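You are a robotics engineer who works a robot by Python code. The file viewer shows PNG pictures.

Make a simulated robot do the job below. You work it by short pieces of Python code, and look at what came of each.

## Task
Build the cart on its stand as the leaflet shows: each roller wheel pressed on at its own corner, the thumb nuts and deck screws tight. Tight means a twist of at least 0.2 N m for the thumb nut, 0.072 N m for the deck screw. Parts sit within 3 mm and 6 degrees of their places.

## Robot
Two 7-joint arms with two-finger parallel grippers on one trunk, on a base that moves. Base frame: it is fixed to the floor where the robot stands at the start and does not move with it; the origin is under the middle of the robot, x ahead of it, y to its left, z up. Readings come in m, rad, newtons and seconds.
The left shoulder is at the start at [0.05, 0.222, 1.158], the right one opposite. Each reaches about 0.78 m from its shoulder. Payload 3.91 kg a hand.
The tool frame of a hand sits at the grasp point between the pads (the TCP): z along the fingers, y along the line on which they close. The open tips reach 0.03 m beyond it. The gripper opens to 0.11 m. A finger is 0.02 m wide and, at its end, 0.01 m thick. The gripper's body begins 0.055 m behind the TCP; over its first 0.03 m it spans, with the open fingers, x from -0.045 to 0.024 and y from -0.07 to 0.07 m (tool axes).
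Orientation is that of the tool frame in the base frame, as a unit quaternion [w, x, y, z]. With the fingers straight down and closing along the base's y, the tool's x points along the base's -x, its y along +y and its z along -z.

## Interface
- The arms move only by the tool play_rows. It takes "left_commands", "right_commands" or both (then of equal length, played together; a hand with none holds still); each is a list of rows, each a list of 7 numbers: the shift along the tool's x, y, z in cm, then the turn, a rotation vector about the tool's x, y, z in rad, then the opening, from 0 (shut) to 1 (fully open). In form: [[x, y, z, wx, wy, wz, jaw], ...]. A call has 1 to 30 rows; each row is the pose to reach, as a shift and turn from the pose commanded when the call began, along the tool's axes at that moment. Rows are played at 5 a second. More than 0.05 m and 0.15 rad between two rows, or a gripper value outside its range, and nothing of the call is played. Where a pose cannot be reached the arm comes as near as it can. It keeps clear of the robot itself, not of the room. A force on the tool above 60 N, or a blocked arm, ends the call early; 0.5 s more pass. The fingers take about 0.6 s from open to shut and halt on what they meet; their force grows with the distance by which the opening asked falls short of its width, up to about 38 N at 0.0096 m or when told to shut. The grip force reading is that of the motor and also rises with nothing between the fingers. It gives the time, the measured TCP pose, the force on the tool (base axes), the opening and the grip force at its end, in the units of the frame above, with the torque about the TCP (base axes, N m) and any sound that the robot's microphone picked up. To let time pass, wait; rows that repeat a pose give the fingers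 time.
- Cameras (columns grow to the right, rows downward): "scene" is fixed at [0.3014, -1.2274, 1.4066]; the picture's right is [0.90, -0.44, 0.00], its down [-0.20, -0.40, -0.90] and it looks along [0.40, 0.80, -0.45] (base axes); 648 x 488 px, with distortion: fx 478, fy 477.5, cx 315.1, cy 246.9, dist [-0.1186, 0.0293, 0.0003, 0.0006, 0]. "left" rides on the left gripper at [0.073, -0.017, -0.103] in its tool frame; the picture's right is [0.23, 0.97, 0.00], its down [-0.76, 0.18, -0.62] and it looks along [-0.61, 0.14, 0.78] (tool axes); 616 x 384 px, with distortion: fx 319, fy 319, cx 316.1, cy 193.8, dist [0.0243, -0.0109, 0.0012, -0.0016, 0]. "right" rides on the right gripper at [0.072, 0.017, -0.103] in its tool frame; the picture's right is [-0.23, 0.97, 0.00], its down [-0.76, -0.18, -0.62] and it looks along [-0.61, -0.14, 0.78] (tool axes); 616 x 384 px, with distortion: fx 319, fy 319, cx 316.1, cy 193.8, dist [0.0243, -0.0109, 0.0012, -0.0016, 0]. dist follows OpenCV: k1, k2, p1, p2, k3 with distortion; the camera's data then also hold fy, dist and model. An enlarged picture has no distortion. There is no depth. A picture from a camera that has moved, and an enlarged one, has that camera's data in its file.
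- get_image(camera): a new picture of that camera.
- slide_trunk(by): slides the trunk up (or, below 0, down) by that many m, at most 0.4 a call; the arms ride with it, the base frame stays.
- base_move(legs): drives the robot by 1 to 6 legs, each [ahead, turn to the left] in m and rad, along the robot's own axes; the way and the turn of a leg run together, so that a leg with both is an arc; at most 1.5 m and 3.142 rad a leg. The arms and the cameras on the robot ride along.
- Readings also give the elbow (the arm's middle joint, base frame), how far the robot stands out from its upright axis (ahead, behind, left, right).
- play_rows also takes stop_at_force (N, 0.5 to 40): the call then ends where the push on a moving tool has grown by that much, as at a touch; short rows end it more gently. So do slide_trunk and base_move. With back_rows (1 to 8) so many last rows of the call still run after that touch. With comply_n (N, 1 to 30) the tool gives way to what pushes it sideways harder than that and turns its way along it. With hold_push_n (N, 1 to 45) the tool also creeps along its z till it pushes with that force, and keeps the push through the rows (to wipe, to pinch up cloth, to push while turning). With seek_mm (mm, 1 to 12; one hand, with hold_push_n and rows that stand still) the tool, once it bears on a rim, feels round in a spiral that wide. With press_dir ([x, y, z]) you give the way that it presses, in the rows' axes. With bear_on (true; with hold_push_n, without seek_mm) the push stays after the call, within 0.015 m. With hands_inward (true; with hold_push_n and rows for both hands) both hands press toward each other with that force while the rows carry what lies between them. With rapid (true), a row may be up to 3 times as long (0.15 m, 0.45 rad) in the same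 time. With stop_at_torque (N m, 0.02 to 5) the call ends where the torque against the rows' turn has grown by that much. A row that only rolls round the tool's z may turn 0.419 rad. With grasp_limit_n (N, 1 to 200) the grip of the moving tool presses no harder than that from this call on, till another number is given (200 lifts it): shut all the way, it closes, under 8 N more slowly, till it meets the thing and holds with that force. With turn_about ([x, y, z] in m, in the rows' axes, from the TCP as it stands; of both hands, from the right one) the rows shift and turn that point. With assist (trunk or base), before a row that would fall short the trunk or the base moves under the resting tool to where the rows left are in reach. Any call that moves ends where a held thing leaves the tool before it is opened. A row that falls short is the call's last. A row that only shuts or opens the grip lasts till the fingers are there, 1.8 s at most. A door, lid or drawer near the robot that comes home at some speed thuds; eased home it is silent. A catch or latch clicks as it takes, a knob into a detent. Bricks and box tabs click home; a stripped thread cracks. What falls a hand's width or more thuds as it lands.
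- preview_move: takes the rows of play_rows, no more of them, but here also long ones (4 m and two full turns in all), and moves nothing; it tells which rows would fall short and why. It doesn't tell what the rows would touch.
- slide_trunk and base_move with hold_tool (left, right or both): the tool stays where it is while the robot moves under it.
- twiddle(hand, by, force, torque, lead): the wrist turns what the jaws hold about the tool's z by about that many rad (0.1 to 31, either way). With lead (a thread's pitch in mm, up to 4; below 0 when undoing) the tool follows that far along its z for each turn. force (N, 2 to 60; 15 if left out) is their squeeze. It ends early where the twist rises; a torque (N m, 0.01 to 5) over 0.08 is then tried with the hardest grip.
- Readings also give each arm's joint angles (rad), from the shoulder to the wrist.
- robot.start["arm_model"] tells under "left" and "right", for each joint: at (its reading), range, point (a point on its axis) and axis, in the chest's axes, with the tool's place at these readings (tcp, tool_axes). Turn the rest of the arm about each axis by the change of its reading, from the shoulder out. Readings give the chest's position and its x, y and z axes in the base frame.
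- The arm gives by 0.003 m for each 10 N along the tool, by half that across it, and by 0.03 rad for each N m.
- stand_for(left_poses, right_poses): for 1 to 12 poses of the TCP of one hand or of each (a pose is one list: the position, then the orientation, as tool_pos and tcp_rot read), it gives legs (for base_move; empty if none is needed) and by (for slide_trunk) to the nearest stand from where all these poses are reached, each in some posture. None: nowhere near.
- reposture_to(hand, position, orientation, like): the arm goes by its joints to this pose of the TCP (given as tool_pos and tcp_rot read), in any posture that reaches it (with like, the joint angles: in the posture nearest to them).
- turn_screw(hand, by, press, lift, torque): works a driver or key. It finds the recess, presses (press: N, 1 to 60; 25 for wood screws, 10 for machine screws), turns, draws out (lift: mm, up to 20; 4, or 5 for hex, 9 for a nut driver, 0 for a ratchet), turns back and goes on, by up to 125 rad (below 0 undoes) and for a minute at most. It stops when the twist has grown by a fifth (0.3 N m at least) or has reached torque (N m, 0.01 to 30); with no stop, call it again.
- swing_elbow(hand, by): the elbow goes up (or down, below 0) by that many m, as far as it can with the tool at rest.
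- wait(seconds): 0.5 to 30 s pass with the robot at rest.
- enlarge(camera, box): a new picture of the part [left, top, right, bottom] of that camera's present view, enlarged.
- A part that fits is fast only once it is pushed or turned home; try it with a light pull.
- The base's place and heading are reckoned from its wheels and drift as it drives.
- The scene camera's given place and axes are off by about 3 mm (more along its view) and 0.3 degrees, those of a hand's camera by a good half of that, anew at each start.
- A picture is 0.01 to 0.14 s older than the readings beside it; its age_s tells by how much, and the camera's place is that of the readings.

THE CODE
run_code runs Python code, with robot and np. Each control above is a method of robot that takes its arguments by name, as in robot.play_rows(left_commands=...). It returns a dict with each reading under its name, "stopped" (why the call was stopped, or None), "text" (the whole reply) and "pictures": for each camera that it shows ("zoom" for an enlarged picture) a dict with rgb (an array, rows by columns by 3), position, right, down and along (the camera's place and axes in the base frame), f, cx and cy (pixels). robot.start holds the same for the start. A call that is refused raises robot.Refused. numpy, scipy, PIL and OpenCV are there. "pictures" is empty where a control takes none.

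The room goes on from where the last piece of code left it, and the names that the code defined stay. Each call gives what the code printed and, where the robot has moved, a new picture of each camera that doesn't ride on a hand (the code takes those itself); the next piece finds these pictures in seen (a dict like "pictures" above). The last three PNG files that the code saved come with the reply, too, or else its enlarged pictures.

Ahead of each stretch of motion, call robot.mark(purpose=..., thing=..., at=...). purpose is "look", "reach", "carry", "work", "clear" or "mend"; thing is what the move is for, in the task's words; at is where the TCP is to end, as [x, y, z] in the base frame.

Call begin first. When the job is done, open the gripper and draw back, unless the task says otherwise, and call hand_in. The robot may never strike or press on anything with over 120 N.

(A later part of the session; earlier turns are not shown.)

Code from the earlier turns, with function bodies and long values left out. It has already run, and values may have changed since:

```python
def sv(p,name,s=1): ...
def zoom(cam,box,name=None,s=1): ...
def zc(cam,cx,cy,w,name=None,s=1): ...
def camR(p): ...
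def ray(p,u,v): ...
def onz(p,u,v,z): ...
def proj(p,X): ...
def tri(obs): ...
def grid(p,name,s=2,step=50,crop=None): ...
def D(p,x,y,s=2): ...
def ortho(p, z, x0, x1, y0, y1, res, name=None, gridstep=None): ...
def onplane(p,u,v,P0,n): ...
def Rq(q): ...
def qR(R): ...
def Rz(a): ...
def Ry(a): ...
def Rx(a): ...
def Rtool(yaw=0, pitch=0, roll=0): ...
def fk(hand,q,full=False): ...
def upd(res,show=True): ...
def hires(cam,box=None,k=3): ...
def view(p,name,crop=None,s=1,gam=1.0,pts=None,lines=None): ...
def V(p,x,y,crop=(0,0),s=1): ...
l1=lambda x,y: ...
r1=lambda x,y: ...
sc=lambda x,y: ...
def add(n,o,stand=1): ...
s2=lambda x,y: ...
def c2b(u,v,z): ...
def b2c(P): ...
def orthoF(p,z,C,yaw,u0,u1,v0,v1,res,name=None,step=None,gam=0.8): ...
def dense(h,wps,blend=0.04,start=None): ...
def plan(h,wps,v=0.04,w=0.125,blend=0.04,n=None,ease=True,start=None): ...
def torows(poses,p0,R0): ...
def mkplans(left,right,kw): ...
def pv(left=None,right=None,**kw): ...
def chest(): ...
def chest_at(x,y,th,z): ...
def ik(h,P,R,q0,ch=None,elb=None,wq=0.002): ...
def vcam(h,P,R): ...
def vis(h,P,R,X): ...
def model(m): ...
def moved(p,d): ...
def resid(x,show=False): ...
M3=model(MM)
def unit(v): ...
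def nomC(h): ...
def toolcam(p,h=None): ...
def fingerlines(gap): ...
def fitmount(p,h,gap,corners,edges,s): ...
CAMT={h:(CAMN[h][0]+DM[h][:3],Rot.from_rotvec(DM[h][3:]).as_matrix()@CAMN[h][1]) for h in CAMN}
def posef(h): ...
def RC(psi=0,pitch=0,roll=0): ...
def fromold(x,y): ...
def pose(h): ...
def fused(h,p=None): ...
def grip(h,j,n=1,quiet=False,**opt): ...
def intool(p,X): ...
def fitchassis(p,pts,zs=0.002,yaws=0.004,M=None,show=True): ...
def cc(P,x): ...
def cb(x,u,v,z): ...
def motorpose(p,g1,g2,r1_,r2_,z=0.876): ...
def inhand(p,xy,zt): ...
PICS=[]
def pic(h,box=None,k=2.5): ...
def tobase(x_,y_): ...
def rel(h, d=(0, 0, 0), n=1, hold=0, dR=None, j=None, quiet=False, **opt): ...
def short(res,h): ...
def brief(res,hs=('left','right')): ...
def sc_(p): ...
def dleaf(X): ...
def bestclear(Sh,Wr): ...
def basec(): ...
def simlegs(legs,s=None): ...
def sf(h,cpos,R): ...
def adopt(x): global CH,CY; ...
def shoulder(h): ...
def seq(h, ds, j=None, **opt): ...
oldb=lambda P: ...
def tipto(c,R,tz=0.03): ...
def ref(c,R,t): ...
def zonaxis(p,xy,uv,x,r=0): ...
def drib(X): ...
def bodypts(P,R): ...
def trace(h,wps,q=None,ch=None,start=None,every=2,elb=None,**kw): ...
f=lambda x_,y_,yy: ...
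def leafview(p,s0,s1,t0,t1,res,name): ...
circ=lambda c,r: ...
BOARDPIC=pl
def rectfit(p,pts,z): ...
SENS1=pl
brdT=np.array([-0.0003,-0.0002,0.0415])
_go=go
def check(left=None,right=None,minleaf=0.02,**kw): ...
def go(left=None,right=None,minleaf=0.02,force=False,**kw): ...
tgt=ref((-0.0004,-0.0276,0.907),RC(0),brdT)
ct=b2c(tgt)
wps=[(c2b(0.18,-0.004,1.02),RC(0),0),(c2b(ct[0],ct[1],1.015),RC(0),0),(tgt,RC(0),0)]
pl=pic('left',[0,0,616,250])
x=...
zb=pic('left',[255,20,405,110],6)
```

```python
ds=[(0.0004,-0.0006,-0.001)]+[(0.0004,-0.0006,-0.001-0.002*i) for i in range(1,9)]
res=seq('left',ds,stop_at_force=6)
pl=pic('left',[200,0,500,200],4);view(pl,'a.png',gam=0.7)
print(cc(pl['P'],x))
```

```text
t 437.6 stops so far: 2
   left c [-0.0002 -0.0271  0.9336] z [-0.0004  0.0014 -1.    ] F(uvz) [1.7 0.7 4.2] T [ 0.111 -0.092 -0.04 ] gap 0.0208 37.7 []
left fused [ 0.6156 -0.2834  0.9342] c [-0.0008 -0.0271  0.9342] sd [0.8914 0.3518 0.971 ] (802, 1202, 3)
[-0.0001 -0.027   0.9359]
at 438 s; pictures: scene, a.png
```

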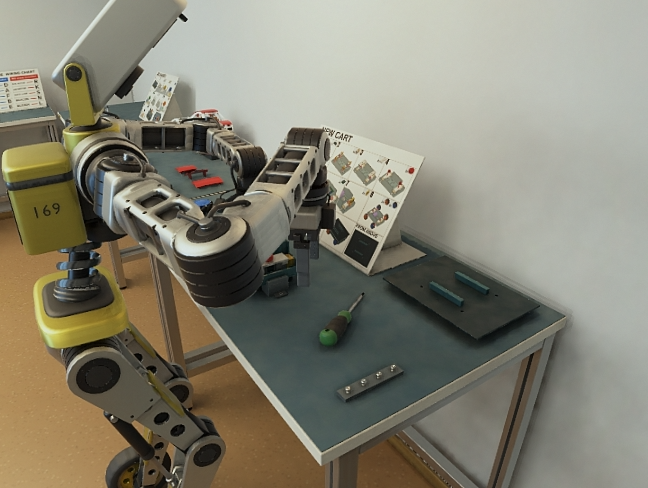

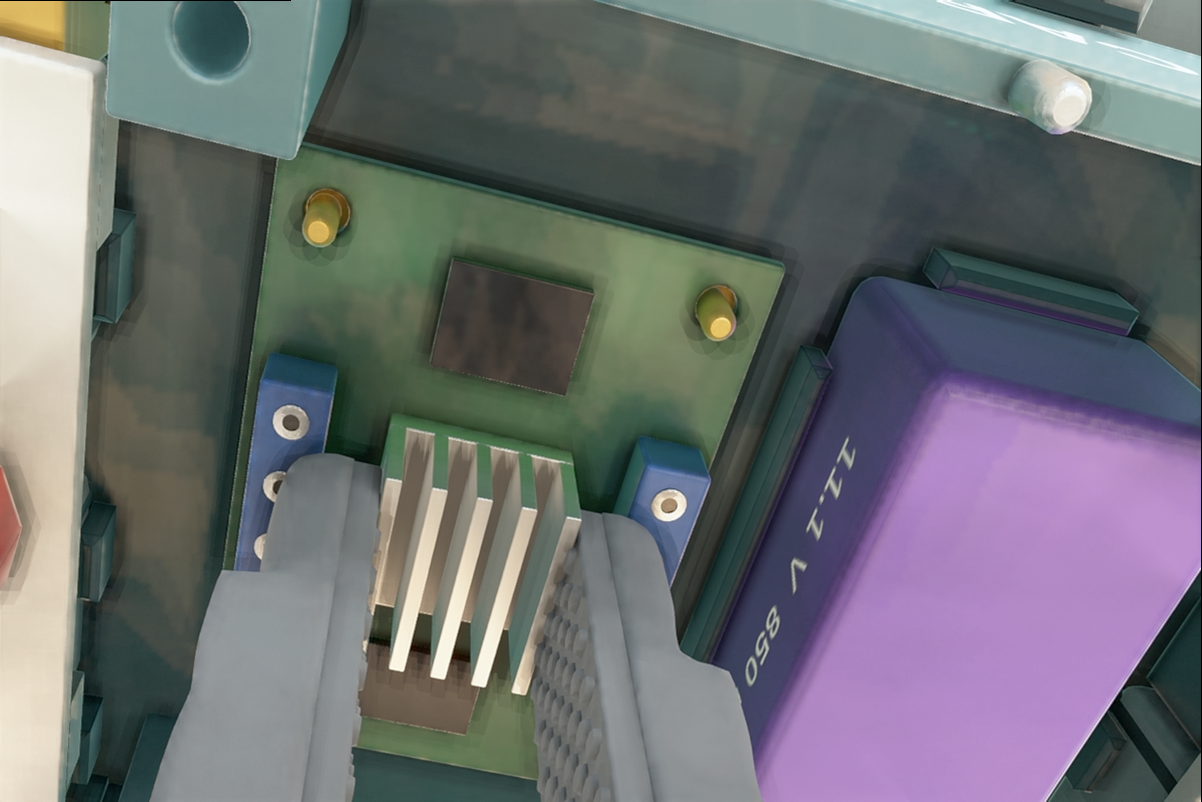

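```python
view(BOARDPIC,'a.png',crop=(320,220,560,440),s=4)
view(SENS1,'b.png',crop=(240,350,480,570),s=4)
for i,p in enumerate(PICS):
    X=c2b(0.235,0.37,0.87);uv=proj(p,X)[0]; H,W=p['rgb'].shape[:2]
    d=(X-np.array(p['position']))@np.array(p['along'])
    if d>0 and 0<uv[0]<W and 0<uv[1]<H: print(i,uv.round(0),W,H,round(d,3),b2c(p['P']).round(3))
zq_=sc_(hires('scene',[215,165,300,225],8));view(zq_,'c.png')
```

```text
3 [ 20. 559.] 1051 578 0.278 [0.061 0.242 0.967]
44 [966. 550.] 1354 554 0.478 [0.062 0.076 1.09 ]
55 [426. 349.] 1539 755 0.207 [0.18  0.449 0.951]
57 [366. 494.] 1539 629 0.177 [0.178 0.451 0.904]
at 438 s; pictures: a.png, b.png, c.png
```

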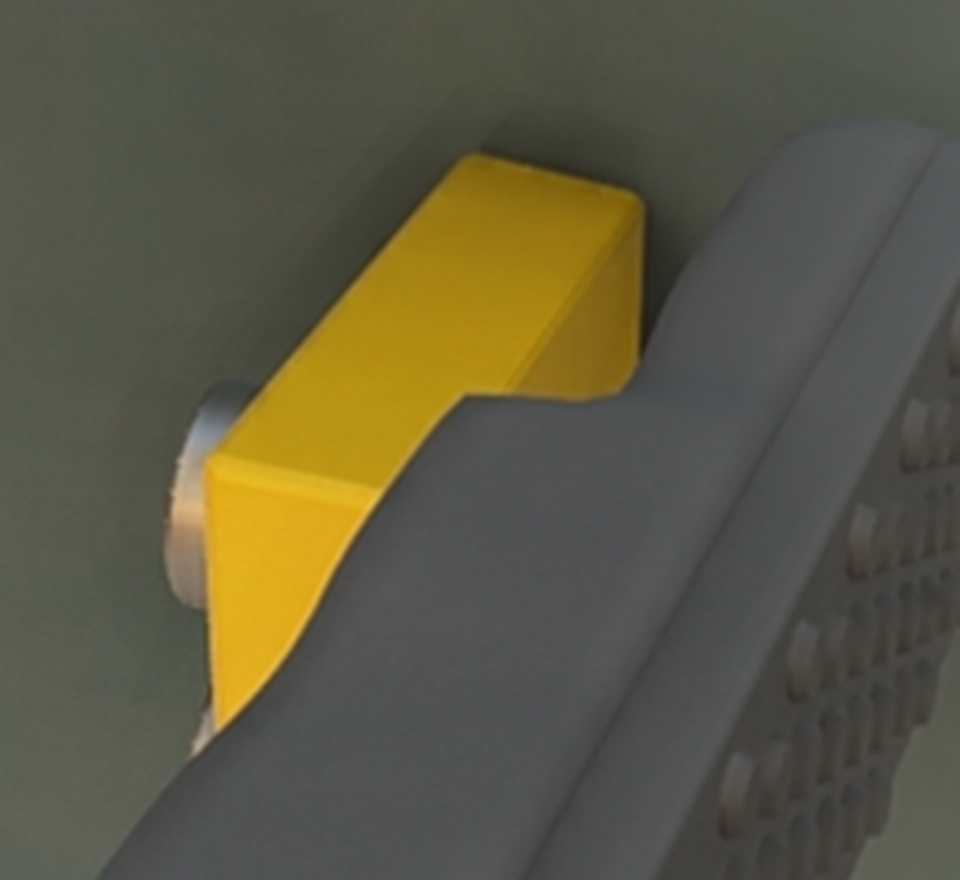

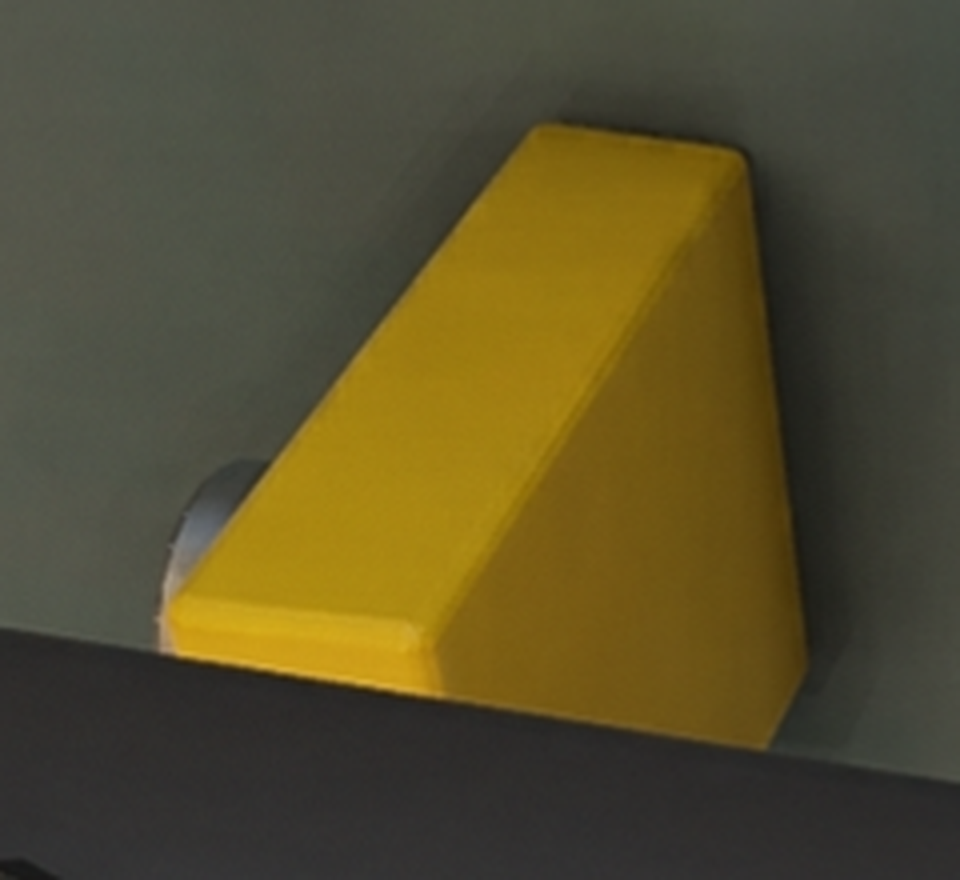

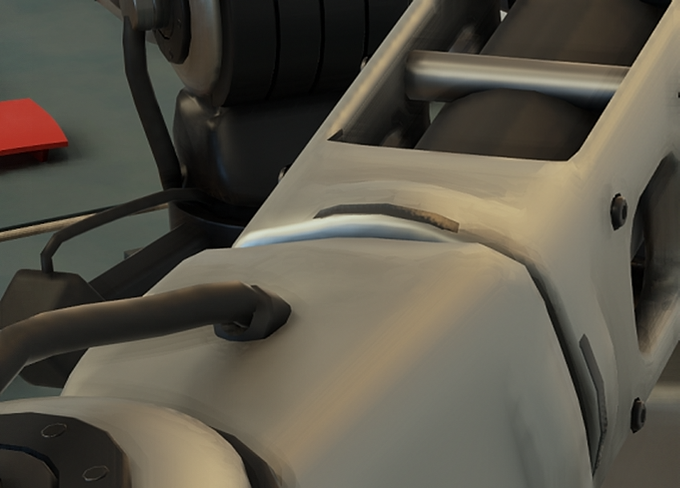

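```python
fa=lambda x,y:(320+(x+.5)/4-.5,220+(y+.5)/4-.5);fb=lambda x,y:(240+(x+.5)/4-.5,350+(y+.5)/4-.5)
for n,xy in dict(nr=(535,121),nl=(749,148),fl=(808,672)).items(): print(n,b2c(onz(SENS1,*fb(*xy),0.850)).round(4))
for n,xy in dict(nr=(470,150),nl=(646,194)).items(): print(n,b2c(onz(BOARDPIC,*fa(*xy),0.850)).round(4))
X,e=tri([(SENS1,*fb(165,612)),(BOARDPIC,*fa(205,462))]);print('top nr',b2c(X),e)
for z in (0.885,0.89,0.895): print(z,b2c(onz(SENS1,*fb(165,612),z)).round(4),b2c(onz(SENS1,*fb(432,640),z)).round(4),b2c(onz(BOARDPIC,*fa(205,462),z)).round(4))
X=c2b(0,-0.112,0.885)
for i,p in enumerate(PICS):
    uv=proj(p,X)[0]; H,W=p['rgb'].shape[:2]
    d=(X-np.array(p['position']))@np.array(p['along'])
    if d>0 and 0<uv[0]<W and 0<uv[1]<H: print(i,uv.round(0),W,H,round(d,3),b2c(p['P']).round(3),b2c(np.array(p['position'])).round(3))
```

```text
nr [0.2186 0.3652 0.85  ]
nl [0.2177 0.3769 0.85  ]
fl [0.2575 0.379  0.85  ]
nr [0.2193 0.3653 0.85  ]
nl [0.2187 0.3766 0.85  ]
top nr [0.2205 0.3645 0.8915] [0.12, 0.12]
0.885 [0.2269 0.3605 0.885 ] [0.2258 0.3731 0.885 ] [0.2251 0.3622 0.885 ]
0.89 [0.222  0.3635 0.89  ] [0.2209 0.3756 0.89  ] [0.2217 0.364  0.89  ]
0.895 [0.217  0.3665 0.895 ] [0.216  0.3781 0.895 ] [0.2182 0.3659 0.895 ]
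11 [130.  41.] 1354 554 0.223 [0.055 0.059 1.032] [-0.018  0.07   1.136]
15 [427. 416.] 1322 754 0.202 [-0.03  -0.09   0.961] [-0.103 -0.107  1.064]
16 [111. 421.] 1019 691 0.194 [-0.027 -0.088  0.953] [-0.099 -0.105  1.057]
17 [121. 435.] 1019 691 0.196 [-0.03  -0.091  0.954] [-0.102 -0.107  1.058]
18 [104. 506.] 1019 691 0.174 [-0.029 -0.09   0.926] [-0.101 -0.107  1.03 ]
19 [443. 335.] 1322 754 0.187 [ 0.001 -0.089  0.958] [-0.072 -0.072  1.061]
21 [221. 397.] 900 751 0.169 [ 0.    -0.089  0.934] [-0.073 -0.072  1.037]
47 [552. 236.] 1354 554 0.241 [ 0.049 -0.195  0.983] [ 0.065 -0.217  1.108]
48 [635. 645.] 1172 694 0.202 [-0.001 -0.101  0.962] [ 0.015 -0.124  1.087]
51 [593. 446.] 1172 694 0.193 [-0.001 -0.087  0.95 ] [ 0.018 -0.014  1.053]
52 [674. 406.] 1172 694 0.181 [ 0.001 -0.087  0.944] [ 0.068 -0.052  1.047]
60 [376. 200.] 1539 629 0.164 [-0.001 -0.027  0.947] [-0.073 -0.043  1.051]
at 438 s; pictures: none, as the robot has not moved
```

```python
view(PICS[19],'a.png',crop=(330,120,600,560),s=2.3,gam=0.55)
view(PICS[48],'b.png',crop=(380,480,900,694),s=2.5,gam=0.55)
view(PICS[47],'c.png',crop=(400,130,720,340),s=4,gam=0.55)
```

```text
at 438 s; pictures: a.png, b.png, c.png
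```

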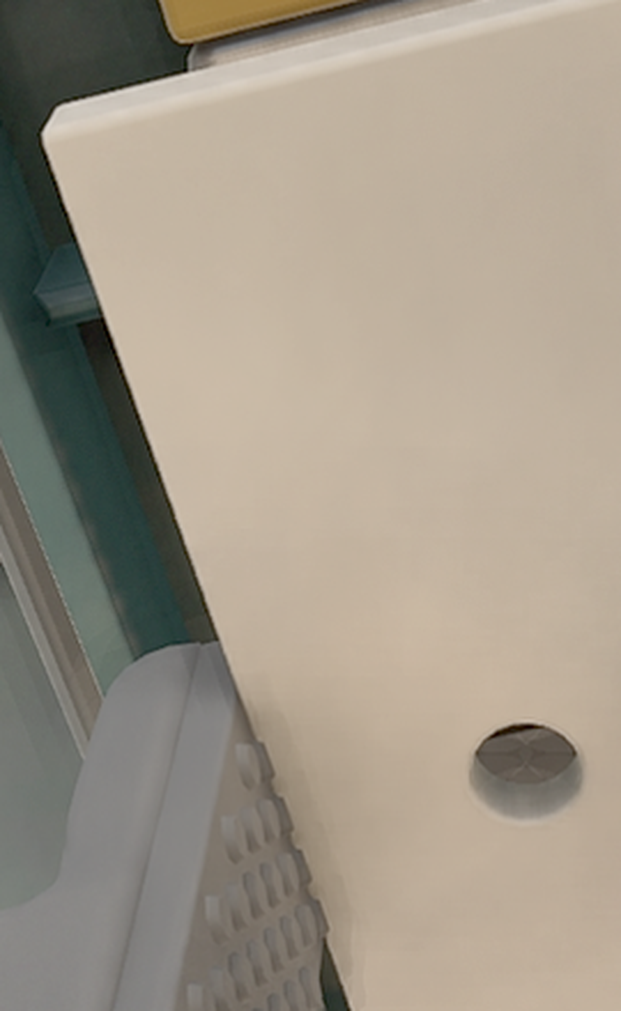

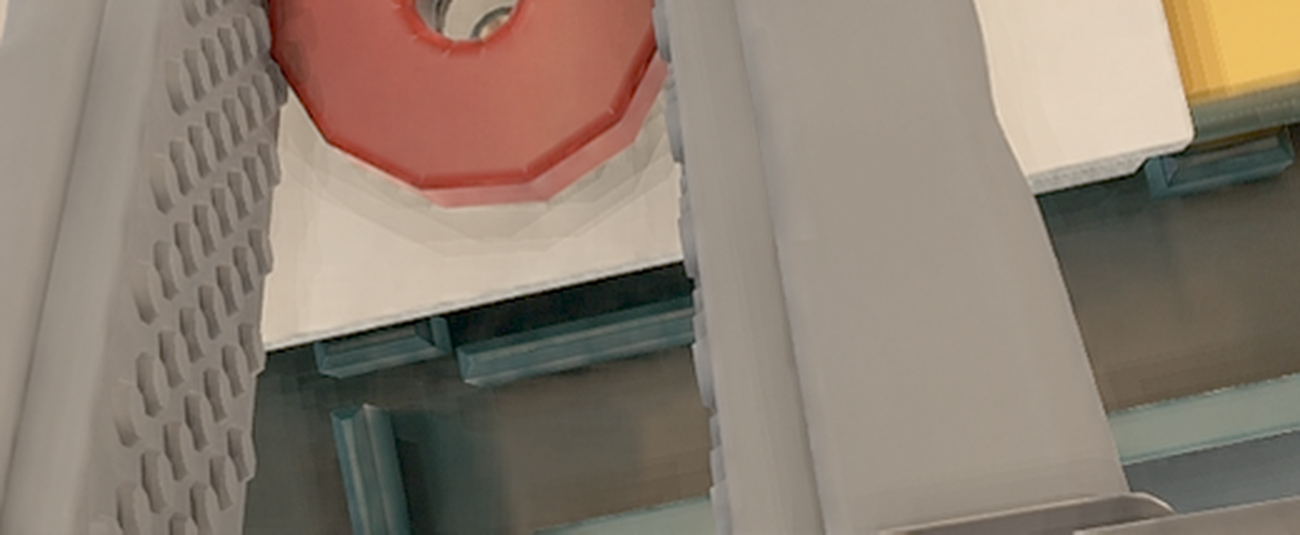

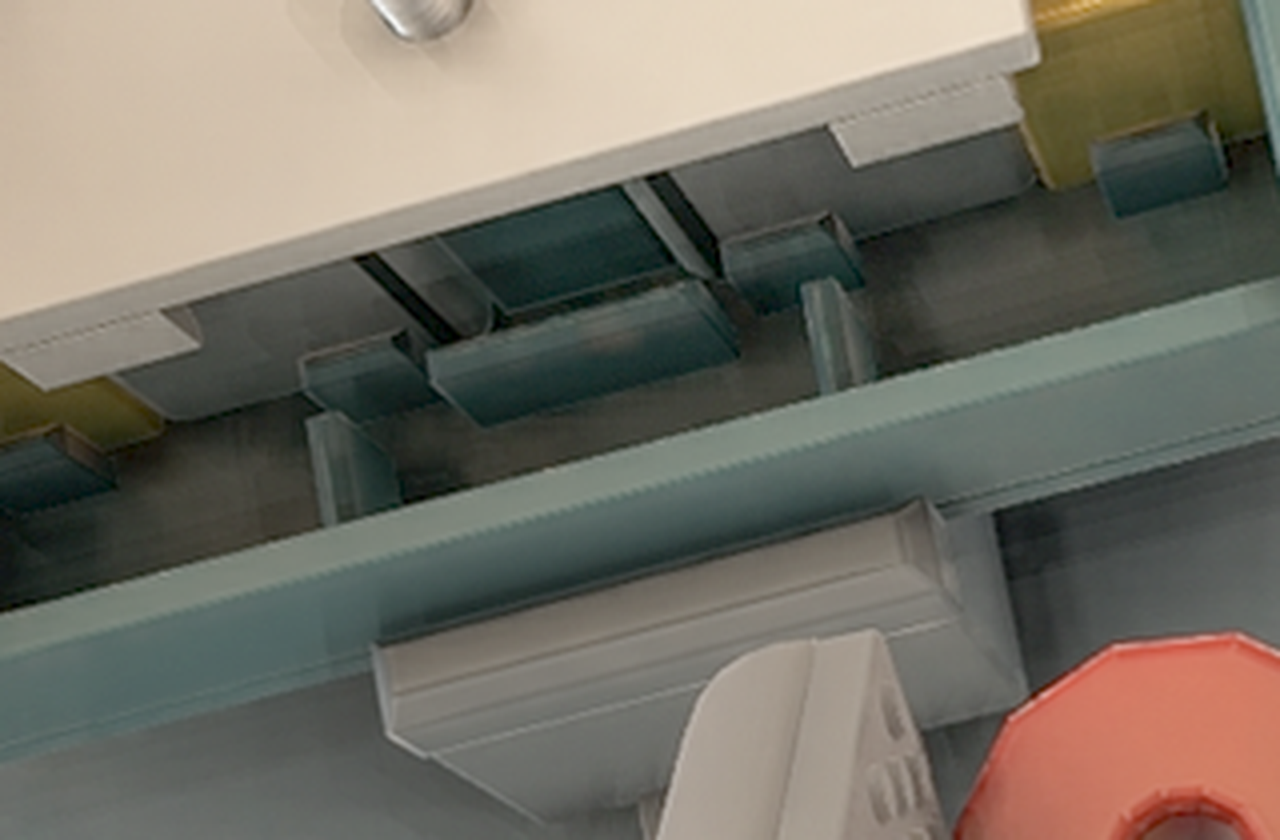

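```python
P,R=pose('left');c0=b2c(P)
psS=np.pi/2+0.053
wps=[(c2b(c0[0],c0[1],1.0),RC(0),0.3),(c2b(0.02,0.18,1.01),RC(0.6),0.4),(c2b(0.13,0.37,0.99),RC(1.3),0.55),(c2b(0.238,0.372,0.95),RC(psS),0.55)]
trace('left',wps,blend=0.03)
print(check(left=wps,blend=0.03))
```

```text
0 [-0.001 -0.027  0.955] q [ 1.45  0.1  -1.53  1.78 -1.68  1.63 -1.46] err 0.000 elb [0.01 0.26 1.13] leaf: fore 0.312 body 0.224 cam 0.361 rib 0.214 lowz 1.010 maxu 0.044
2 [0.003 0.015 1.002] q [ 1.52  0.23 -1.43  1.89 -1.58  1.71 -1.35] err 0.000 elb [0.01 0.3  1.15] leaf: fore 0.328 body 0.239 cam 0.378 rib 0.210 lowz 1.057 maxu 0.054
4 [0.011 0.091 1.006] q [ 1.51  0.49 -1.4   2.05 -1.55  1.72 -1.24] err 0.000 elb [-0.01  0.38  1.15] leaf: fore 0.343 body 0.226 cam 0.366 rib 0.223 lowz 1.061 maxu 0.071
6 [0.02  0.167 1.009] q [ 1.5   0.76 -1.37  2.13 -1.53  1.73 -1.19] err 0.000 elb [-0.05  0.44  1.15] leaf: fore 0.339 body 0.214 cam 0.350 rib 0.183 lowz 1.064 maxu 0.086
8 [0.052 0.235 1.004] q [ 1.48  0.94 -1.36  2.05 -1.56  1.72 -1.22] err 0.000 elb [-0.09  0.48  1.15] leaf: fore 0.309 body 0.181 cam 0.306 rib 0.159 lowz 1.059 maxu 0.121
10 [0.089 0.3   0.997] q [ 1.46  1.05 -1.36  1.88 -1.59  1.7  -1.25] err 0.000 elb [-0.12  0.5   1.15] leaf: fore 0.279 body 0.163 cam 0.254 rib 0.167 lowz 1.052 maxu 0.157
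12 [0.13  0.361 0.989] q [ 1.45  1.06 -1.37  1.65 -1.62  1.67 -1.27] err 0.000 elb [-0.12  0.5   1.15] leaf: fore 0.264 body 0.154 cam 0.203 rib 0.180 lowz 1.044 maxu 0.192
14 [0.199 0.371 0.965] q [ 1.44  0.86 -1.39  1.26 -1.67  1.62 -1.23] err 0.000 elb [-0.07  0.47  1.14] leaf: fore 0.209 body 0.116 cam 0.123 rib 0.175 lowz 1.020 maxu 0.253
16 [0.238 0.372 0.95 ] q [ 1.44  0.71 -1.4   0.98 -1.7   1.59 -1.24] err 0.000 elb [-0.04  0.43  1.14] leaf: fore 0.179 body 0.112 cam 0.082 rib 0.180 lowz 1.005 maxu 0.291
left end c [0.238 0.372 0.95 ] box [-0.001 -0.027  0.95 ] [0.238 0.372 1.009] leaf min 0.082 (row 16) lowest 0.920 17 rows
True
at 438 s; pictures: scene
```

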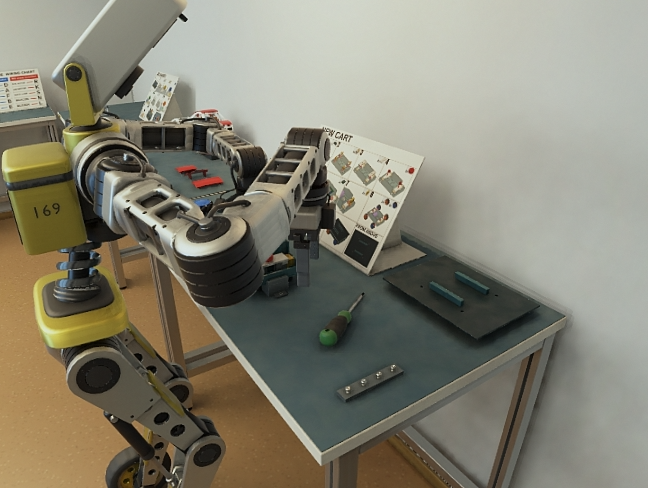

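```python
robot.mark(purpose='clear',thing='board',at=list(wps[0][0]))
grip('left',0.28)
robot.mark(purpose='reach',thing='sensor',at=list(c2b(0.238,0.370,0.911)))
wps[-1]=(c2b(0.238,0.370,0.94),RC(psS),0.55)
go(left=wps,blend=0.03)
pl=pic('left',[150,0,480,230],4);view(pl,'a.png')
```

```text
t 438.6 stops so far: 2
   left c [-0.0004 -0.0271  0.9339] z [-0.0005  0.0014 -1.    ] F(uvz) [-0.6 -0.5 -0.3] T [0.   0.   0.01] gap 0.0309 0.1 [('left_mean force', [0.38, -0.12, 0.12]), ('right_mean force', [0.11, 0.17, -0.04])]
      q [1.419, 0.099, -1.562, 1.768, -1.721, 1.595, -1.464] elb [0.0105 0.2594 1.12  ]
left end c [0.238 0.37  0.94 ] box [-0.001 -0.027  0.94 ] [0.238 0.37  1.009] leaf min 0.077 (row 16) lowest 0.910 17 rows
t 442.4 stops so far: 2
   left c [0.2371 0.3699 0.9361] z [-0.0066  0.0035 -1.    ] F(uvz) [-0.5  0.2  0.8] T [ 0.007 -0.031  0.03 ] gap 0.0606 0.0 []
      q [1.419, 0.703, -1.41, 0.976, -1.702, 1.564, -1.237] elb [-0.0432  0.4297  1.1342]
left fused [0.8099 0.137  0.9361] c [0.237  0.3703 0.9361] sd [0.3082 0.5447 0.39  ] (924, 1323, 3)
at 442 s; pictures: scene, a.png
```

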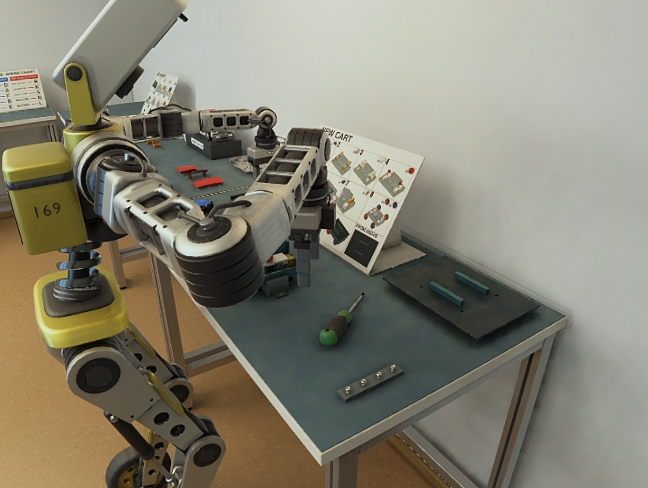

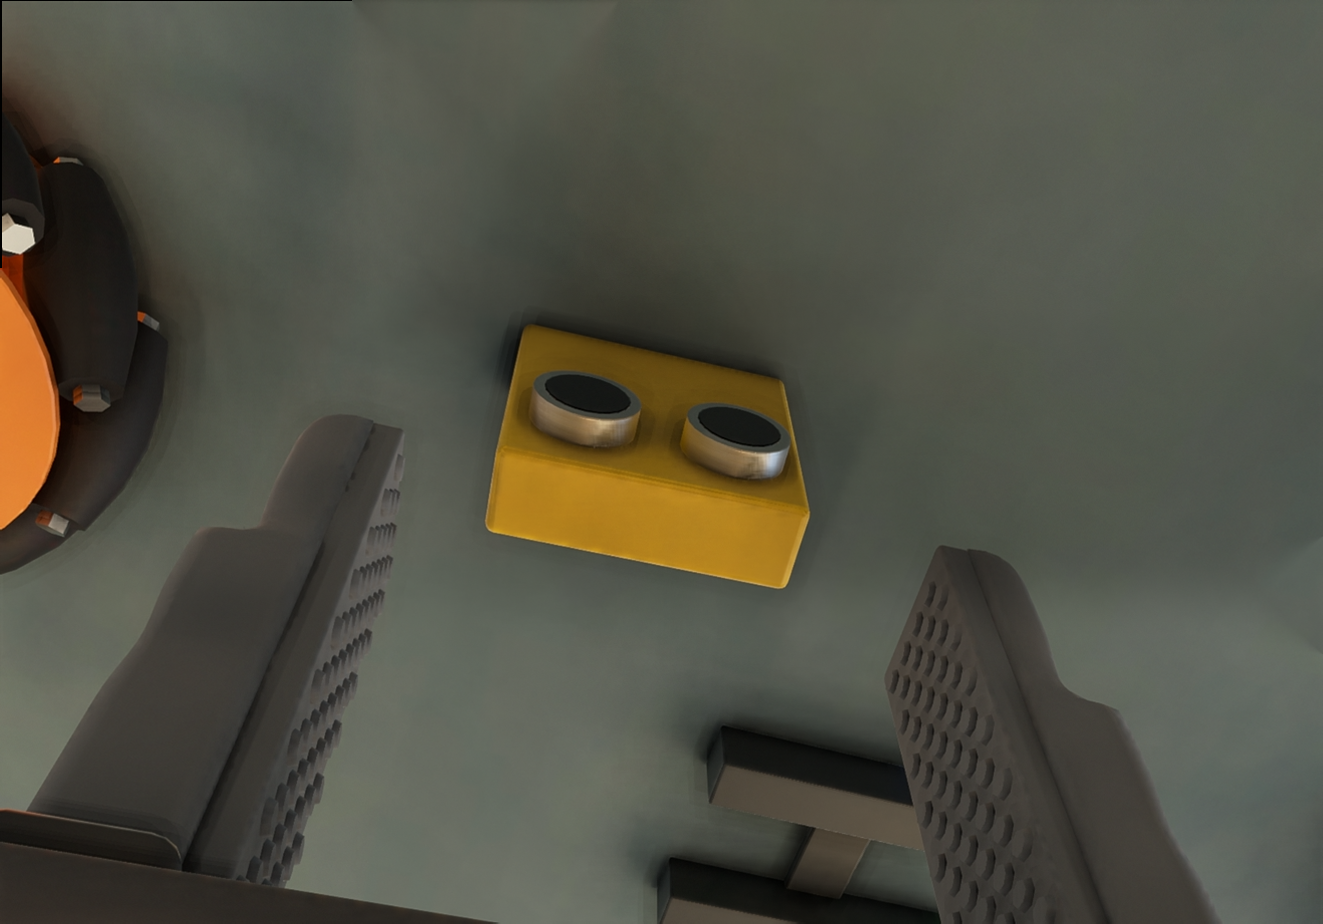

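```python
bot=[(524,322),(785,380)]
print([b2c(onz(pl,*xy,0.850)).round(4) for xy in bot])
top=[(497,448),(810,513),(787,590),(484,530)]
for z in (0.888,0.890,0.892,0.894):
    T=np.array([b2c(onz(pl,*xy,z)) for xy in top]);print(z,T[:,:2].round(4).tolist(),T.mean(0).round(4),'yaw',np.arctan2(*(T[0]+T[3]-T[1]-T[2])[[1,0]]))
wl=pic('left',[0,0,616,250]);view(wl,'a.png');O2PIC=wl
```

```text
[array([0.2588, 0.3679, 0.85  ]), array([0.2189, 0.3654, 0.85  ])]
0.888 [[0.2586, 0.3704], [0.2177, 0.3679], [0.2167, 0.3795], [0.2579, 0.3821]] [0.2377 0.375  0.888 ] yaw 0.06139501563942735
0.89 [[0.2586, 0.3694], [0.2183, 0.367], [0.2173, 0.3785], [0.2579, 0.381]] [0.238 0.374 0.89 ] yaw 0.06139501563942892
0.892 [[0.2586, 0.3685], [0.2188, 0.366], [0.2178, 0.3774], [0.2579, 0.3799]] [0.2383 0.3729 0.892 ] yaw 0.061395015639426676
0.894 [[0.2586, 0.3675], [0.2194, 0.3651], [0.2184, 0.3763], [0.2579, 0.3788]] [0.2385 0.3719 0.894 ] yaw 0.06139501563942789
left fused [0.8099 0.137  0.9361] c [0.237  0.3703 0.9361] sd [0.3082 0.5447 0.39  ] (629, 1539, 3)
at 442 s; pictures: a.png
```

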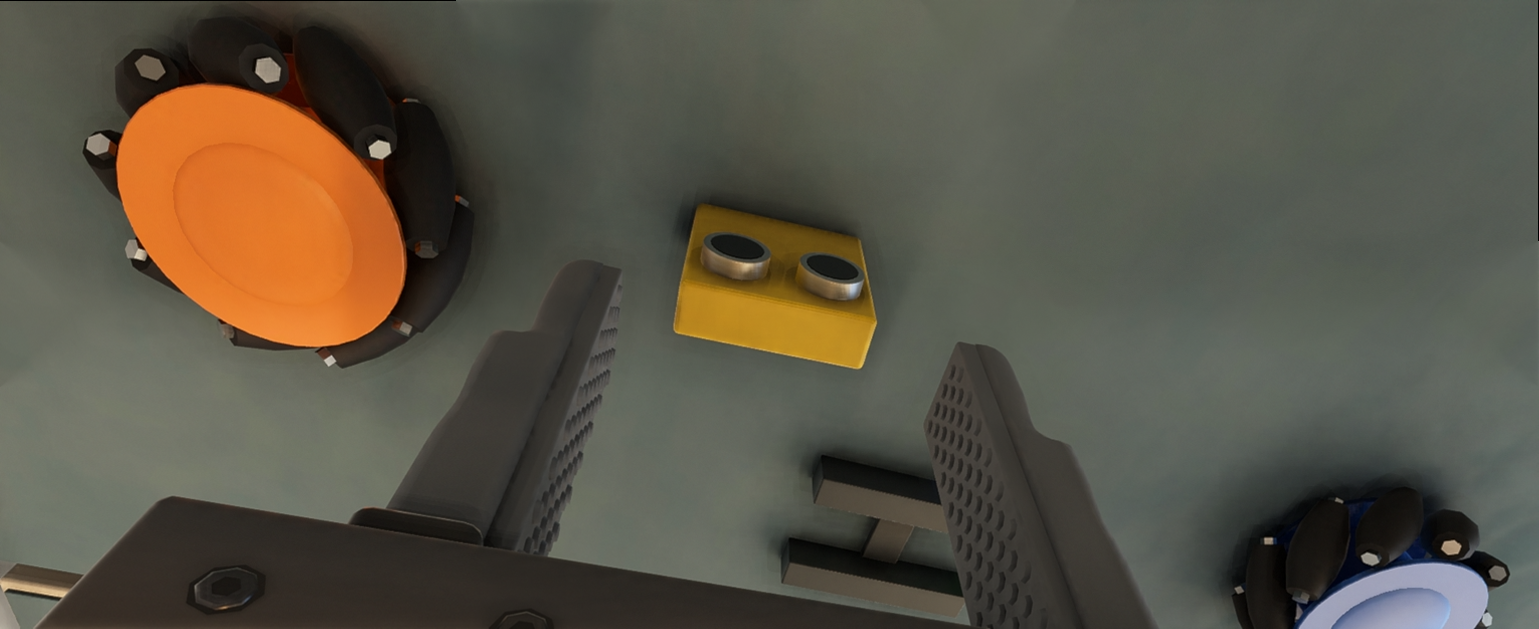

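```python
psS=np.pi/2+0.061
go(left=[(c2b(0.2386,0.370,0.912),RC(psS),0.47)],v=0.012)
grip('left',0.0)
zb2=pic('left',[240,40,420,220],5);view(zb2,'a.png')
```

```text
left end c [0.2386 0.37   0.912 ] box [0.238 0.37  0.912] [0.239 0.37  0.928] leaf min 0.067 (row 2) lowest 0.882 3 rows
t 443.4 stops so far: 2
   left c [0.2389 0.3712 0.9119] z [ 0.0008 -0.0006 -1.    ] F(uvz) [-0.1 -0.7  1.3] T [-0.019  0.012 -0.02 ] gap 0.0516 0.1 []
      q [1.377, 0.695, -1.415, 0.953, -1.709, 1.508, -1.248] elb [-0.0448  0.4286  1.1226]
t 444.2 stops so far: 2
   left c [0.2386 0.3707 0.9123] z [ 0.0007 -0.0015 -1.    ] F(uvz) [0.1 0.9 0.7] T [ 0.03  -0.003  0.03 ] gap 0.0389 37.9 [('left_mean force', [0.35, 0.01, -0.07]), ('right_mean force', [0.16, -0.1, 0.04])]
      q [1.375, 0.695, -1.415, 0.956, -1.709, 1.508, -1.246] elb [-0.0448  0.4286  1.1226]
left fused [0.8112 0.1376 0.912 ] c [0.2383 0.3707 0.912 ] sd [0.6603 0.2702 0.7018] (901, 901, 3)
at 444 s; pictures: scene, a.png
```

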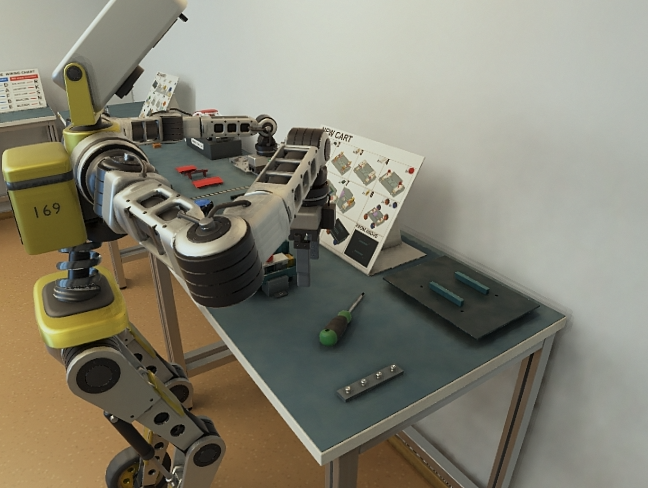

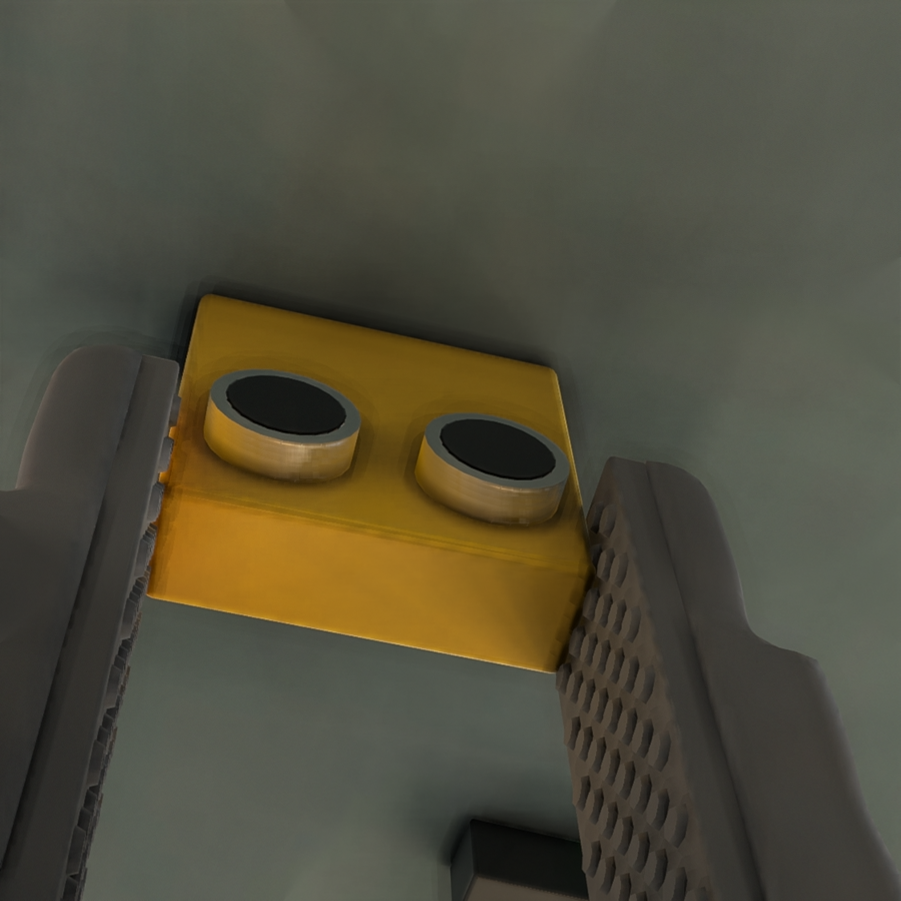

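```python
for zt in (0.018,0.019,0.020): print(zt,[inhand(zb2,xy,zt).round(4)[:2].tolist() for xy in [(164,489),(593,572),(555,673),(147,596)]])
print([inhand(zb2,xy,0.062).round(4)[:2].tolist() for xy in [(202,293),(556,369)]])
senT=np.array([-0.002,0,0.062])  # bottom centre
psP=np.pi/2
tgt=ref((-0.0005,-0.1137,0.915),RC(psP),senT);ct=b2c(tgt);print(ct)
P,R=pose('left');c0=b2c(P)
wps=[(c2b(c0[0],c0[1],0.96),RC(psS),0),(c2b(0.11,0.37,1.01),RC(psP),0),(c2b(0.0,0.18,1.03),RC(psP),0),(c2b(ct[0],ct[1],1.025),RC(psP),0),(tgt,RC(psP),0)]
trace('left',wps,blend=0.03)
print(check(left=wps,blend=0.03))
```

```text
0.018 [[0.0035, -0.0197], [0.0039, 0.0185], [-0.0073, 0.0184], [-0.0075, -0.0196]]
0.019 [[0.0029, -0.0197], [0.0034, 0.0188], [-0.008, 0.0187], [-0.0082, -0.0197]]
0.02 [[0.0024, -0.0198], [0.0028, 0.0191], [-0.0086, 0.019], [-0.0088, -0.0197]]
[[0.0029, -0.0203], [0.0032, 0.0192]]
[-0.0005 -0.1157  0.977 ]
0 [0.238 0.371 0.934] q [ 1.41  0.7  -1.41  0.97 -1.7   1.55 -1.24] err 0.000 elb [-0.04  0.43  1.13] leaf: fore 0.173 body 0.111 cam 0.075 rib 0.179 lowz 0.989 maxu 0.292
2 [0.185 0.37  0.981] q [ 1.46  0.91 -1.38  1.34 -1.66  1.66 -1.09] err 0.000 elb [-0.08  0.47  1.15] leaf: fore 0.224 body 0.128 cam 0.134 rib 0.181 lowz 1.036 maxu 0.238
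4 [0.113 0.364 1.008] q [ 1.47  1.11 -1.34  1.72 -1.59  1.72 -0.95] err 0.000 elb [-0.13  0.51  1.16] leaf: fore 0.286 body 0.176 cam 0.207 rib 0.198 lowz 1.063 maxu 0.165
6 [0.07  0.3   1.017] q [ 1.49  1.09 -1.33  1.96 -1.54  1.74 -0.68] err 0.000 elb [-0.13  0.51  1.16] leaf: fore 0.306 body 0.190 cam 0.245 rib 0.180 lowz 1.072 maxu 0.122
8 [0.031 0.233 1.024] q [ 1.51  0.97 -1.32  2.13 -1.49  1.76 -0.39] err 0.000 elb [-0.1   0.49  1.16] leaf: fore 0.337 body 0.224 cam 0.283 rib 0.189 lowz 1.079 maxu 0.083
10 [0.001 0.161 1.03 ] q [ 1.54  0.75 -1.33  2.19 -1.46  1.76 -0.11] err 0.000 elb [-0.05  0.44  1.16] leaf: fore 0.367 body 0.253 cam 0.312 rib 0.216 lowz 1.085 maxu 0.053
12 [-0.     0.083  1.028] q [ 1.56  0.46 -1.37  2.06 -1.49  1.75  0.04] err 0.000 elb [-0.01  0.37  1.17] leaf: fore 0.354 body 0.253 cam 0.313 rib 0.220 lowz 1.083 maxu 0.052
14 [-0.     0.005  1.027] q [ 1.58  0.19 -1.41  1.86 -1.52  1.73  0.11] err 0.000 elb [0.01 0.29 1.17] leaf: fore 0.335 body 0.254 cam 0.313 rib 0.216 lowz 1.082 maxu 0.052
16 [-0.    -0.073  1.026] q [ 1.59 -0.06 -1.43  1.6  -1.54  1.71  0.11] err 0.000 elb [0.01 0.21 1.18] leaf: fore 0.335 body 0.254 cam 0.313 rib 0.208 lowz 1.081 maxu 0.052
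18 [-0.    -0.116  0.991] q [ 1.55 -0.2  -1.5   1.44 -1.6   1.64  0.08] err 0.000 elb [0.   0.17 1.16] leaf: fore 0.335 body 0.237 cam 0.296 rib 0.207 lowz 1.046 maxu 0.052
19 [-0.    -0.116  0.977] q [ 1.52 -0.2  -1.52  1.44 -1.62  1.62  0.08] err 0.000 elb [0.   0.17 1.15] leaf: fore 0.331 body 0.230 cam 0.289 rib 0.207 lowz 1.032 maxu 0.052
left end c [-0.0005 -0.1157  0.977 ] box [-0.    -0.116  0.934] [0.238 0.371 1.03 ] leaf min 0.075 (row 0) lowest 0.904 20 rows
True
at 444 s; pictures: scene
```

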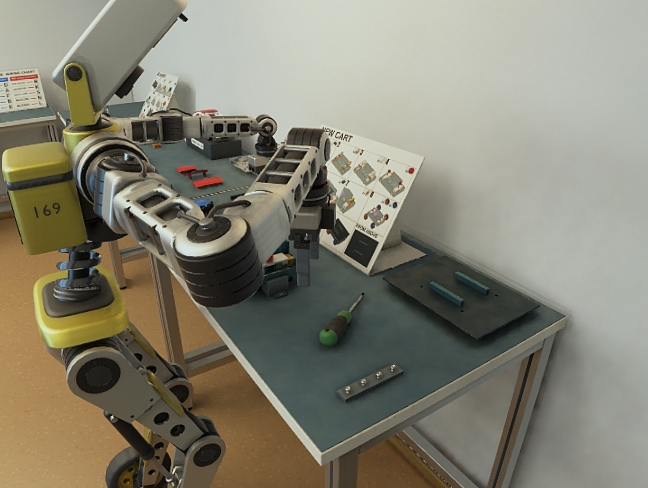

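```python
senT=np.array([-0.0027,-0.0005,0.062])
tgt=ref((-0.0005,-0.1140,0.919),RC(psP),senT);ct=b2c(tgt);print(ct)
robot.mark(purpose='carry',thing='sensor',at=list(ref((-0.0005,-0.1137,0.8816),RC(psP),senT)))
wps=[(c2b(c0[0],c0[1],0.96),RC(psS),0),(c2b(0.11,0.37,1.01),RC(psP),0),(c2b(0.0,0.18,1.03),RC(psP),0),(c2b(ct[0],ct[1],1.025),RC(psP),0),(tgt,RC(psP),0)]
go(left=wps,blend=0.025,v=0.037)
pl=pic('left',[120,0,560,230],3.4);view(pl,'a.png',gam=0.7)
```

```text
[-0.001  -0.1167  0.981 ]
left end c [-0.001  -0.1167  0.981 ] box [-0.001 -0.117  0.931] [0.238 0.371 1.03 ] leaf min 0.074 (row 0) lowest 0.901 22 rows
t 449.1 stops so far: 2
   left c [ 0.0021 -0.1176  0.9811] z [ 0.0031 -0.0019 -1.    ] F(uvz) [0.7 0.4 0. ] T [ 0.039 -0.014 -0.01 ] gap 0.0389 37.6 []
      q [1.541, -0.206, -1.513, 1.429, -1.611, 1.628, 0.082] elb [0.0011 0.1713 1.1523]
left fused [ 0.6275 -0.3729  0.982 ] c [ 0.0015 -0.1173  0.982 ] sd [0.8988 0.5868 1.3383] (787, 1498, 3)
at 449 s; pictures: scene, a.png
```

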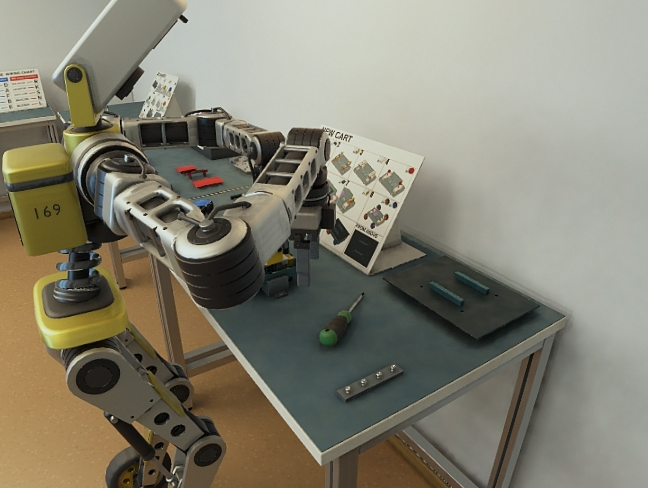

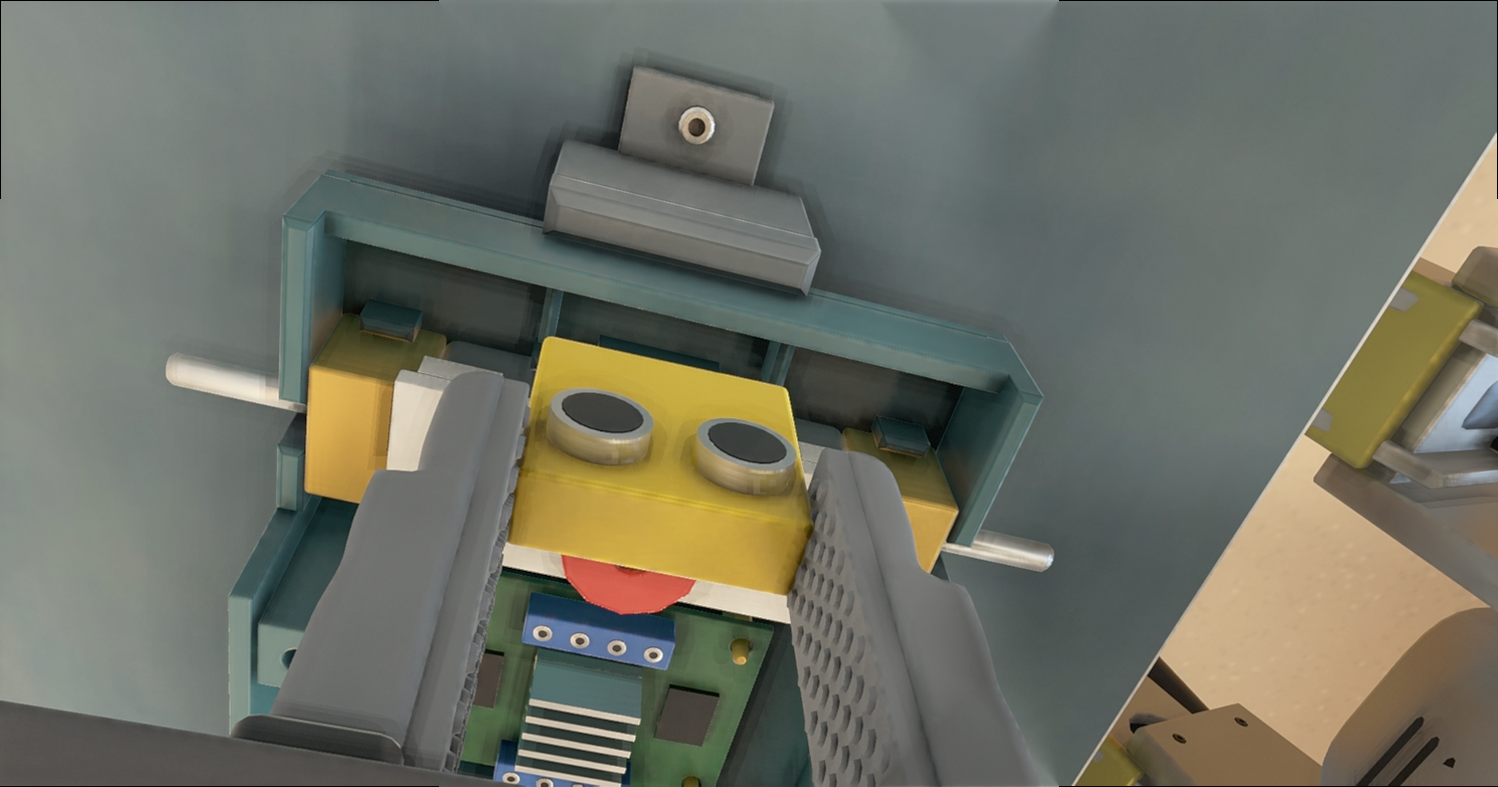

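```python
x=fitchassis(pl,{'screwR':(696.5,126),'soNR':(740,656),(-0.065,-0.1245,0.9076):(1043,396),(0.065,-0.1245,0.9076):(282,216),(0.0888,-0.088,0.8945):(167,369),(-0.0888,-0.088,0.8945):(1053,558)})
for xy in [(545,336),(788,387)]:
    t=inhand(pl,xy,0.062);print(t.round(4),cc(pl['P']+pl['R']@t,x).round(4))
zb=pic('left',[240,60,400,130],6);view(zb,'a.png',gam=0.55,s=1.5)
for z in (0.894,0.897,0.9):
    print(z,[cc(onz(pl,*xy,z),x).round(4)[:2].tolist() for xy in [(325,233),(998,392),(325,212),(1011,376)]])
```

```text
chassis offset (u,v,z) mm [ 0.8331  0.4928 -0.7866] yaw 0.0020 res [ 2.5 -1.2  0.6  2.9 -1.7  0.6 -0.4  2.  -0.4 -2.1 -0.2 -2.4 -0.4  0.5]
[ 0.003  -0.0202  0.062 ] [ 0.0209 -0.1208  0.9209]
[0.0034 0.0193 0.062 ] [-0.0187 -0.1215  0.9208]
left fused [ 0.6275 -0.3729  0.982 ] c [ 0.0015 -0.1173  0.982 ] sd [0.8988 0.5868 1.3383] (422, 961, 3)
0.894 [[0.0611, -0.1192], [-0.0628, -0.1189], [0.0613, -0.1227], [-0.0638, -0.1224]]
0.897 [[0.0604, -0.1203], [-0.0615, -0.12], [0.0606, -0.1238], [-0.0625, -0.1235]]
0.9 [[0.0597, -0.1214], [-0.0603, -0.1211], [0.0599, -0.1248], [-0.0613, -0.1245]]
at 449 s; pictures: a.png
```

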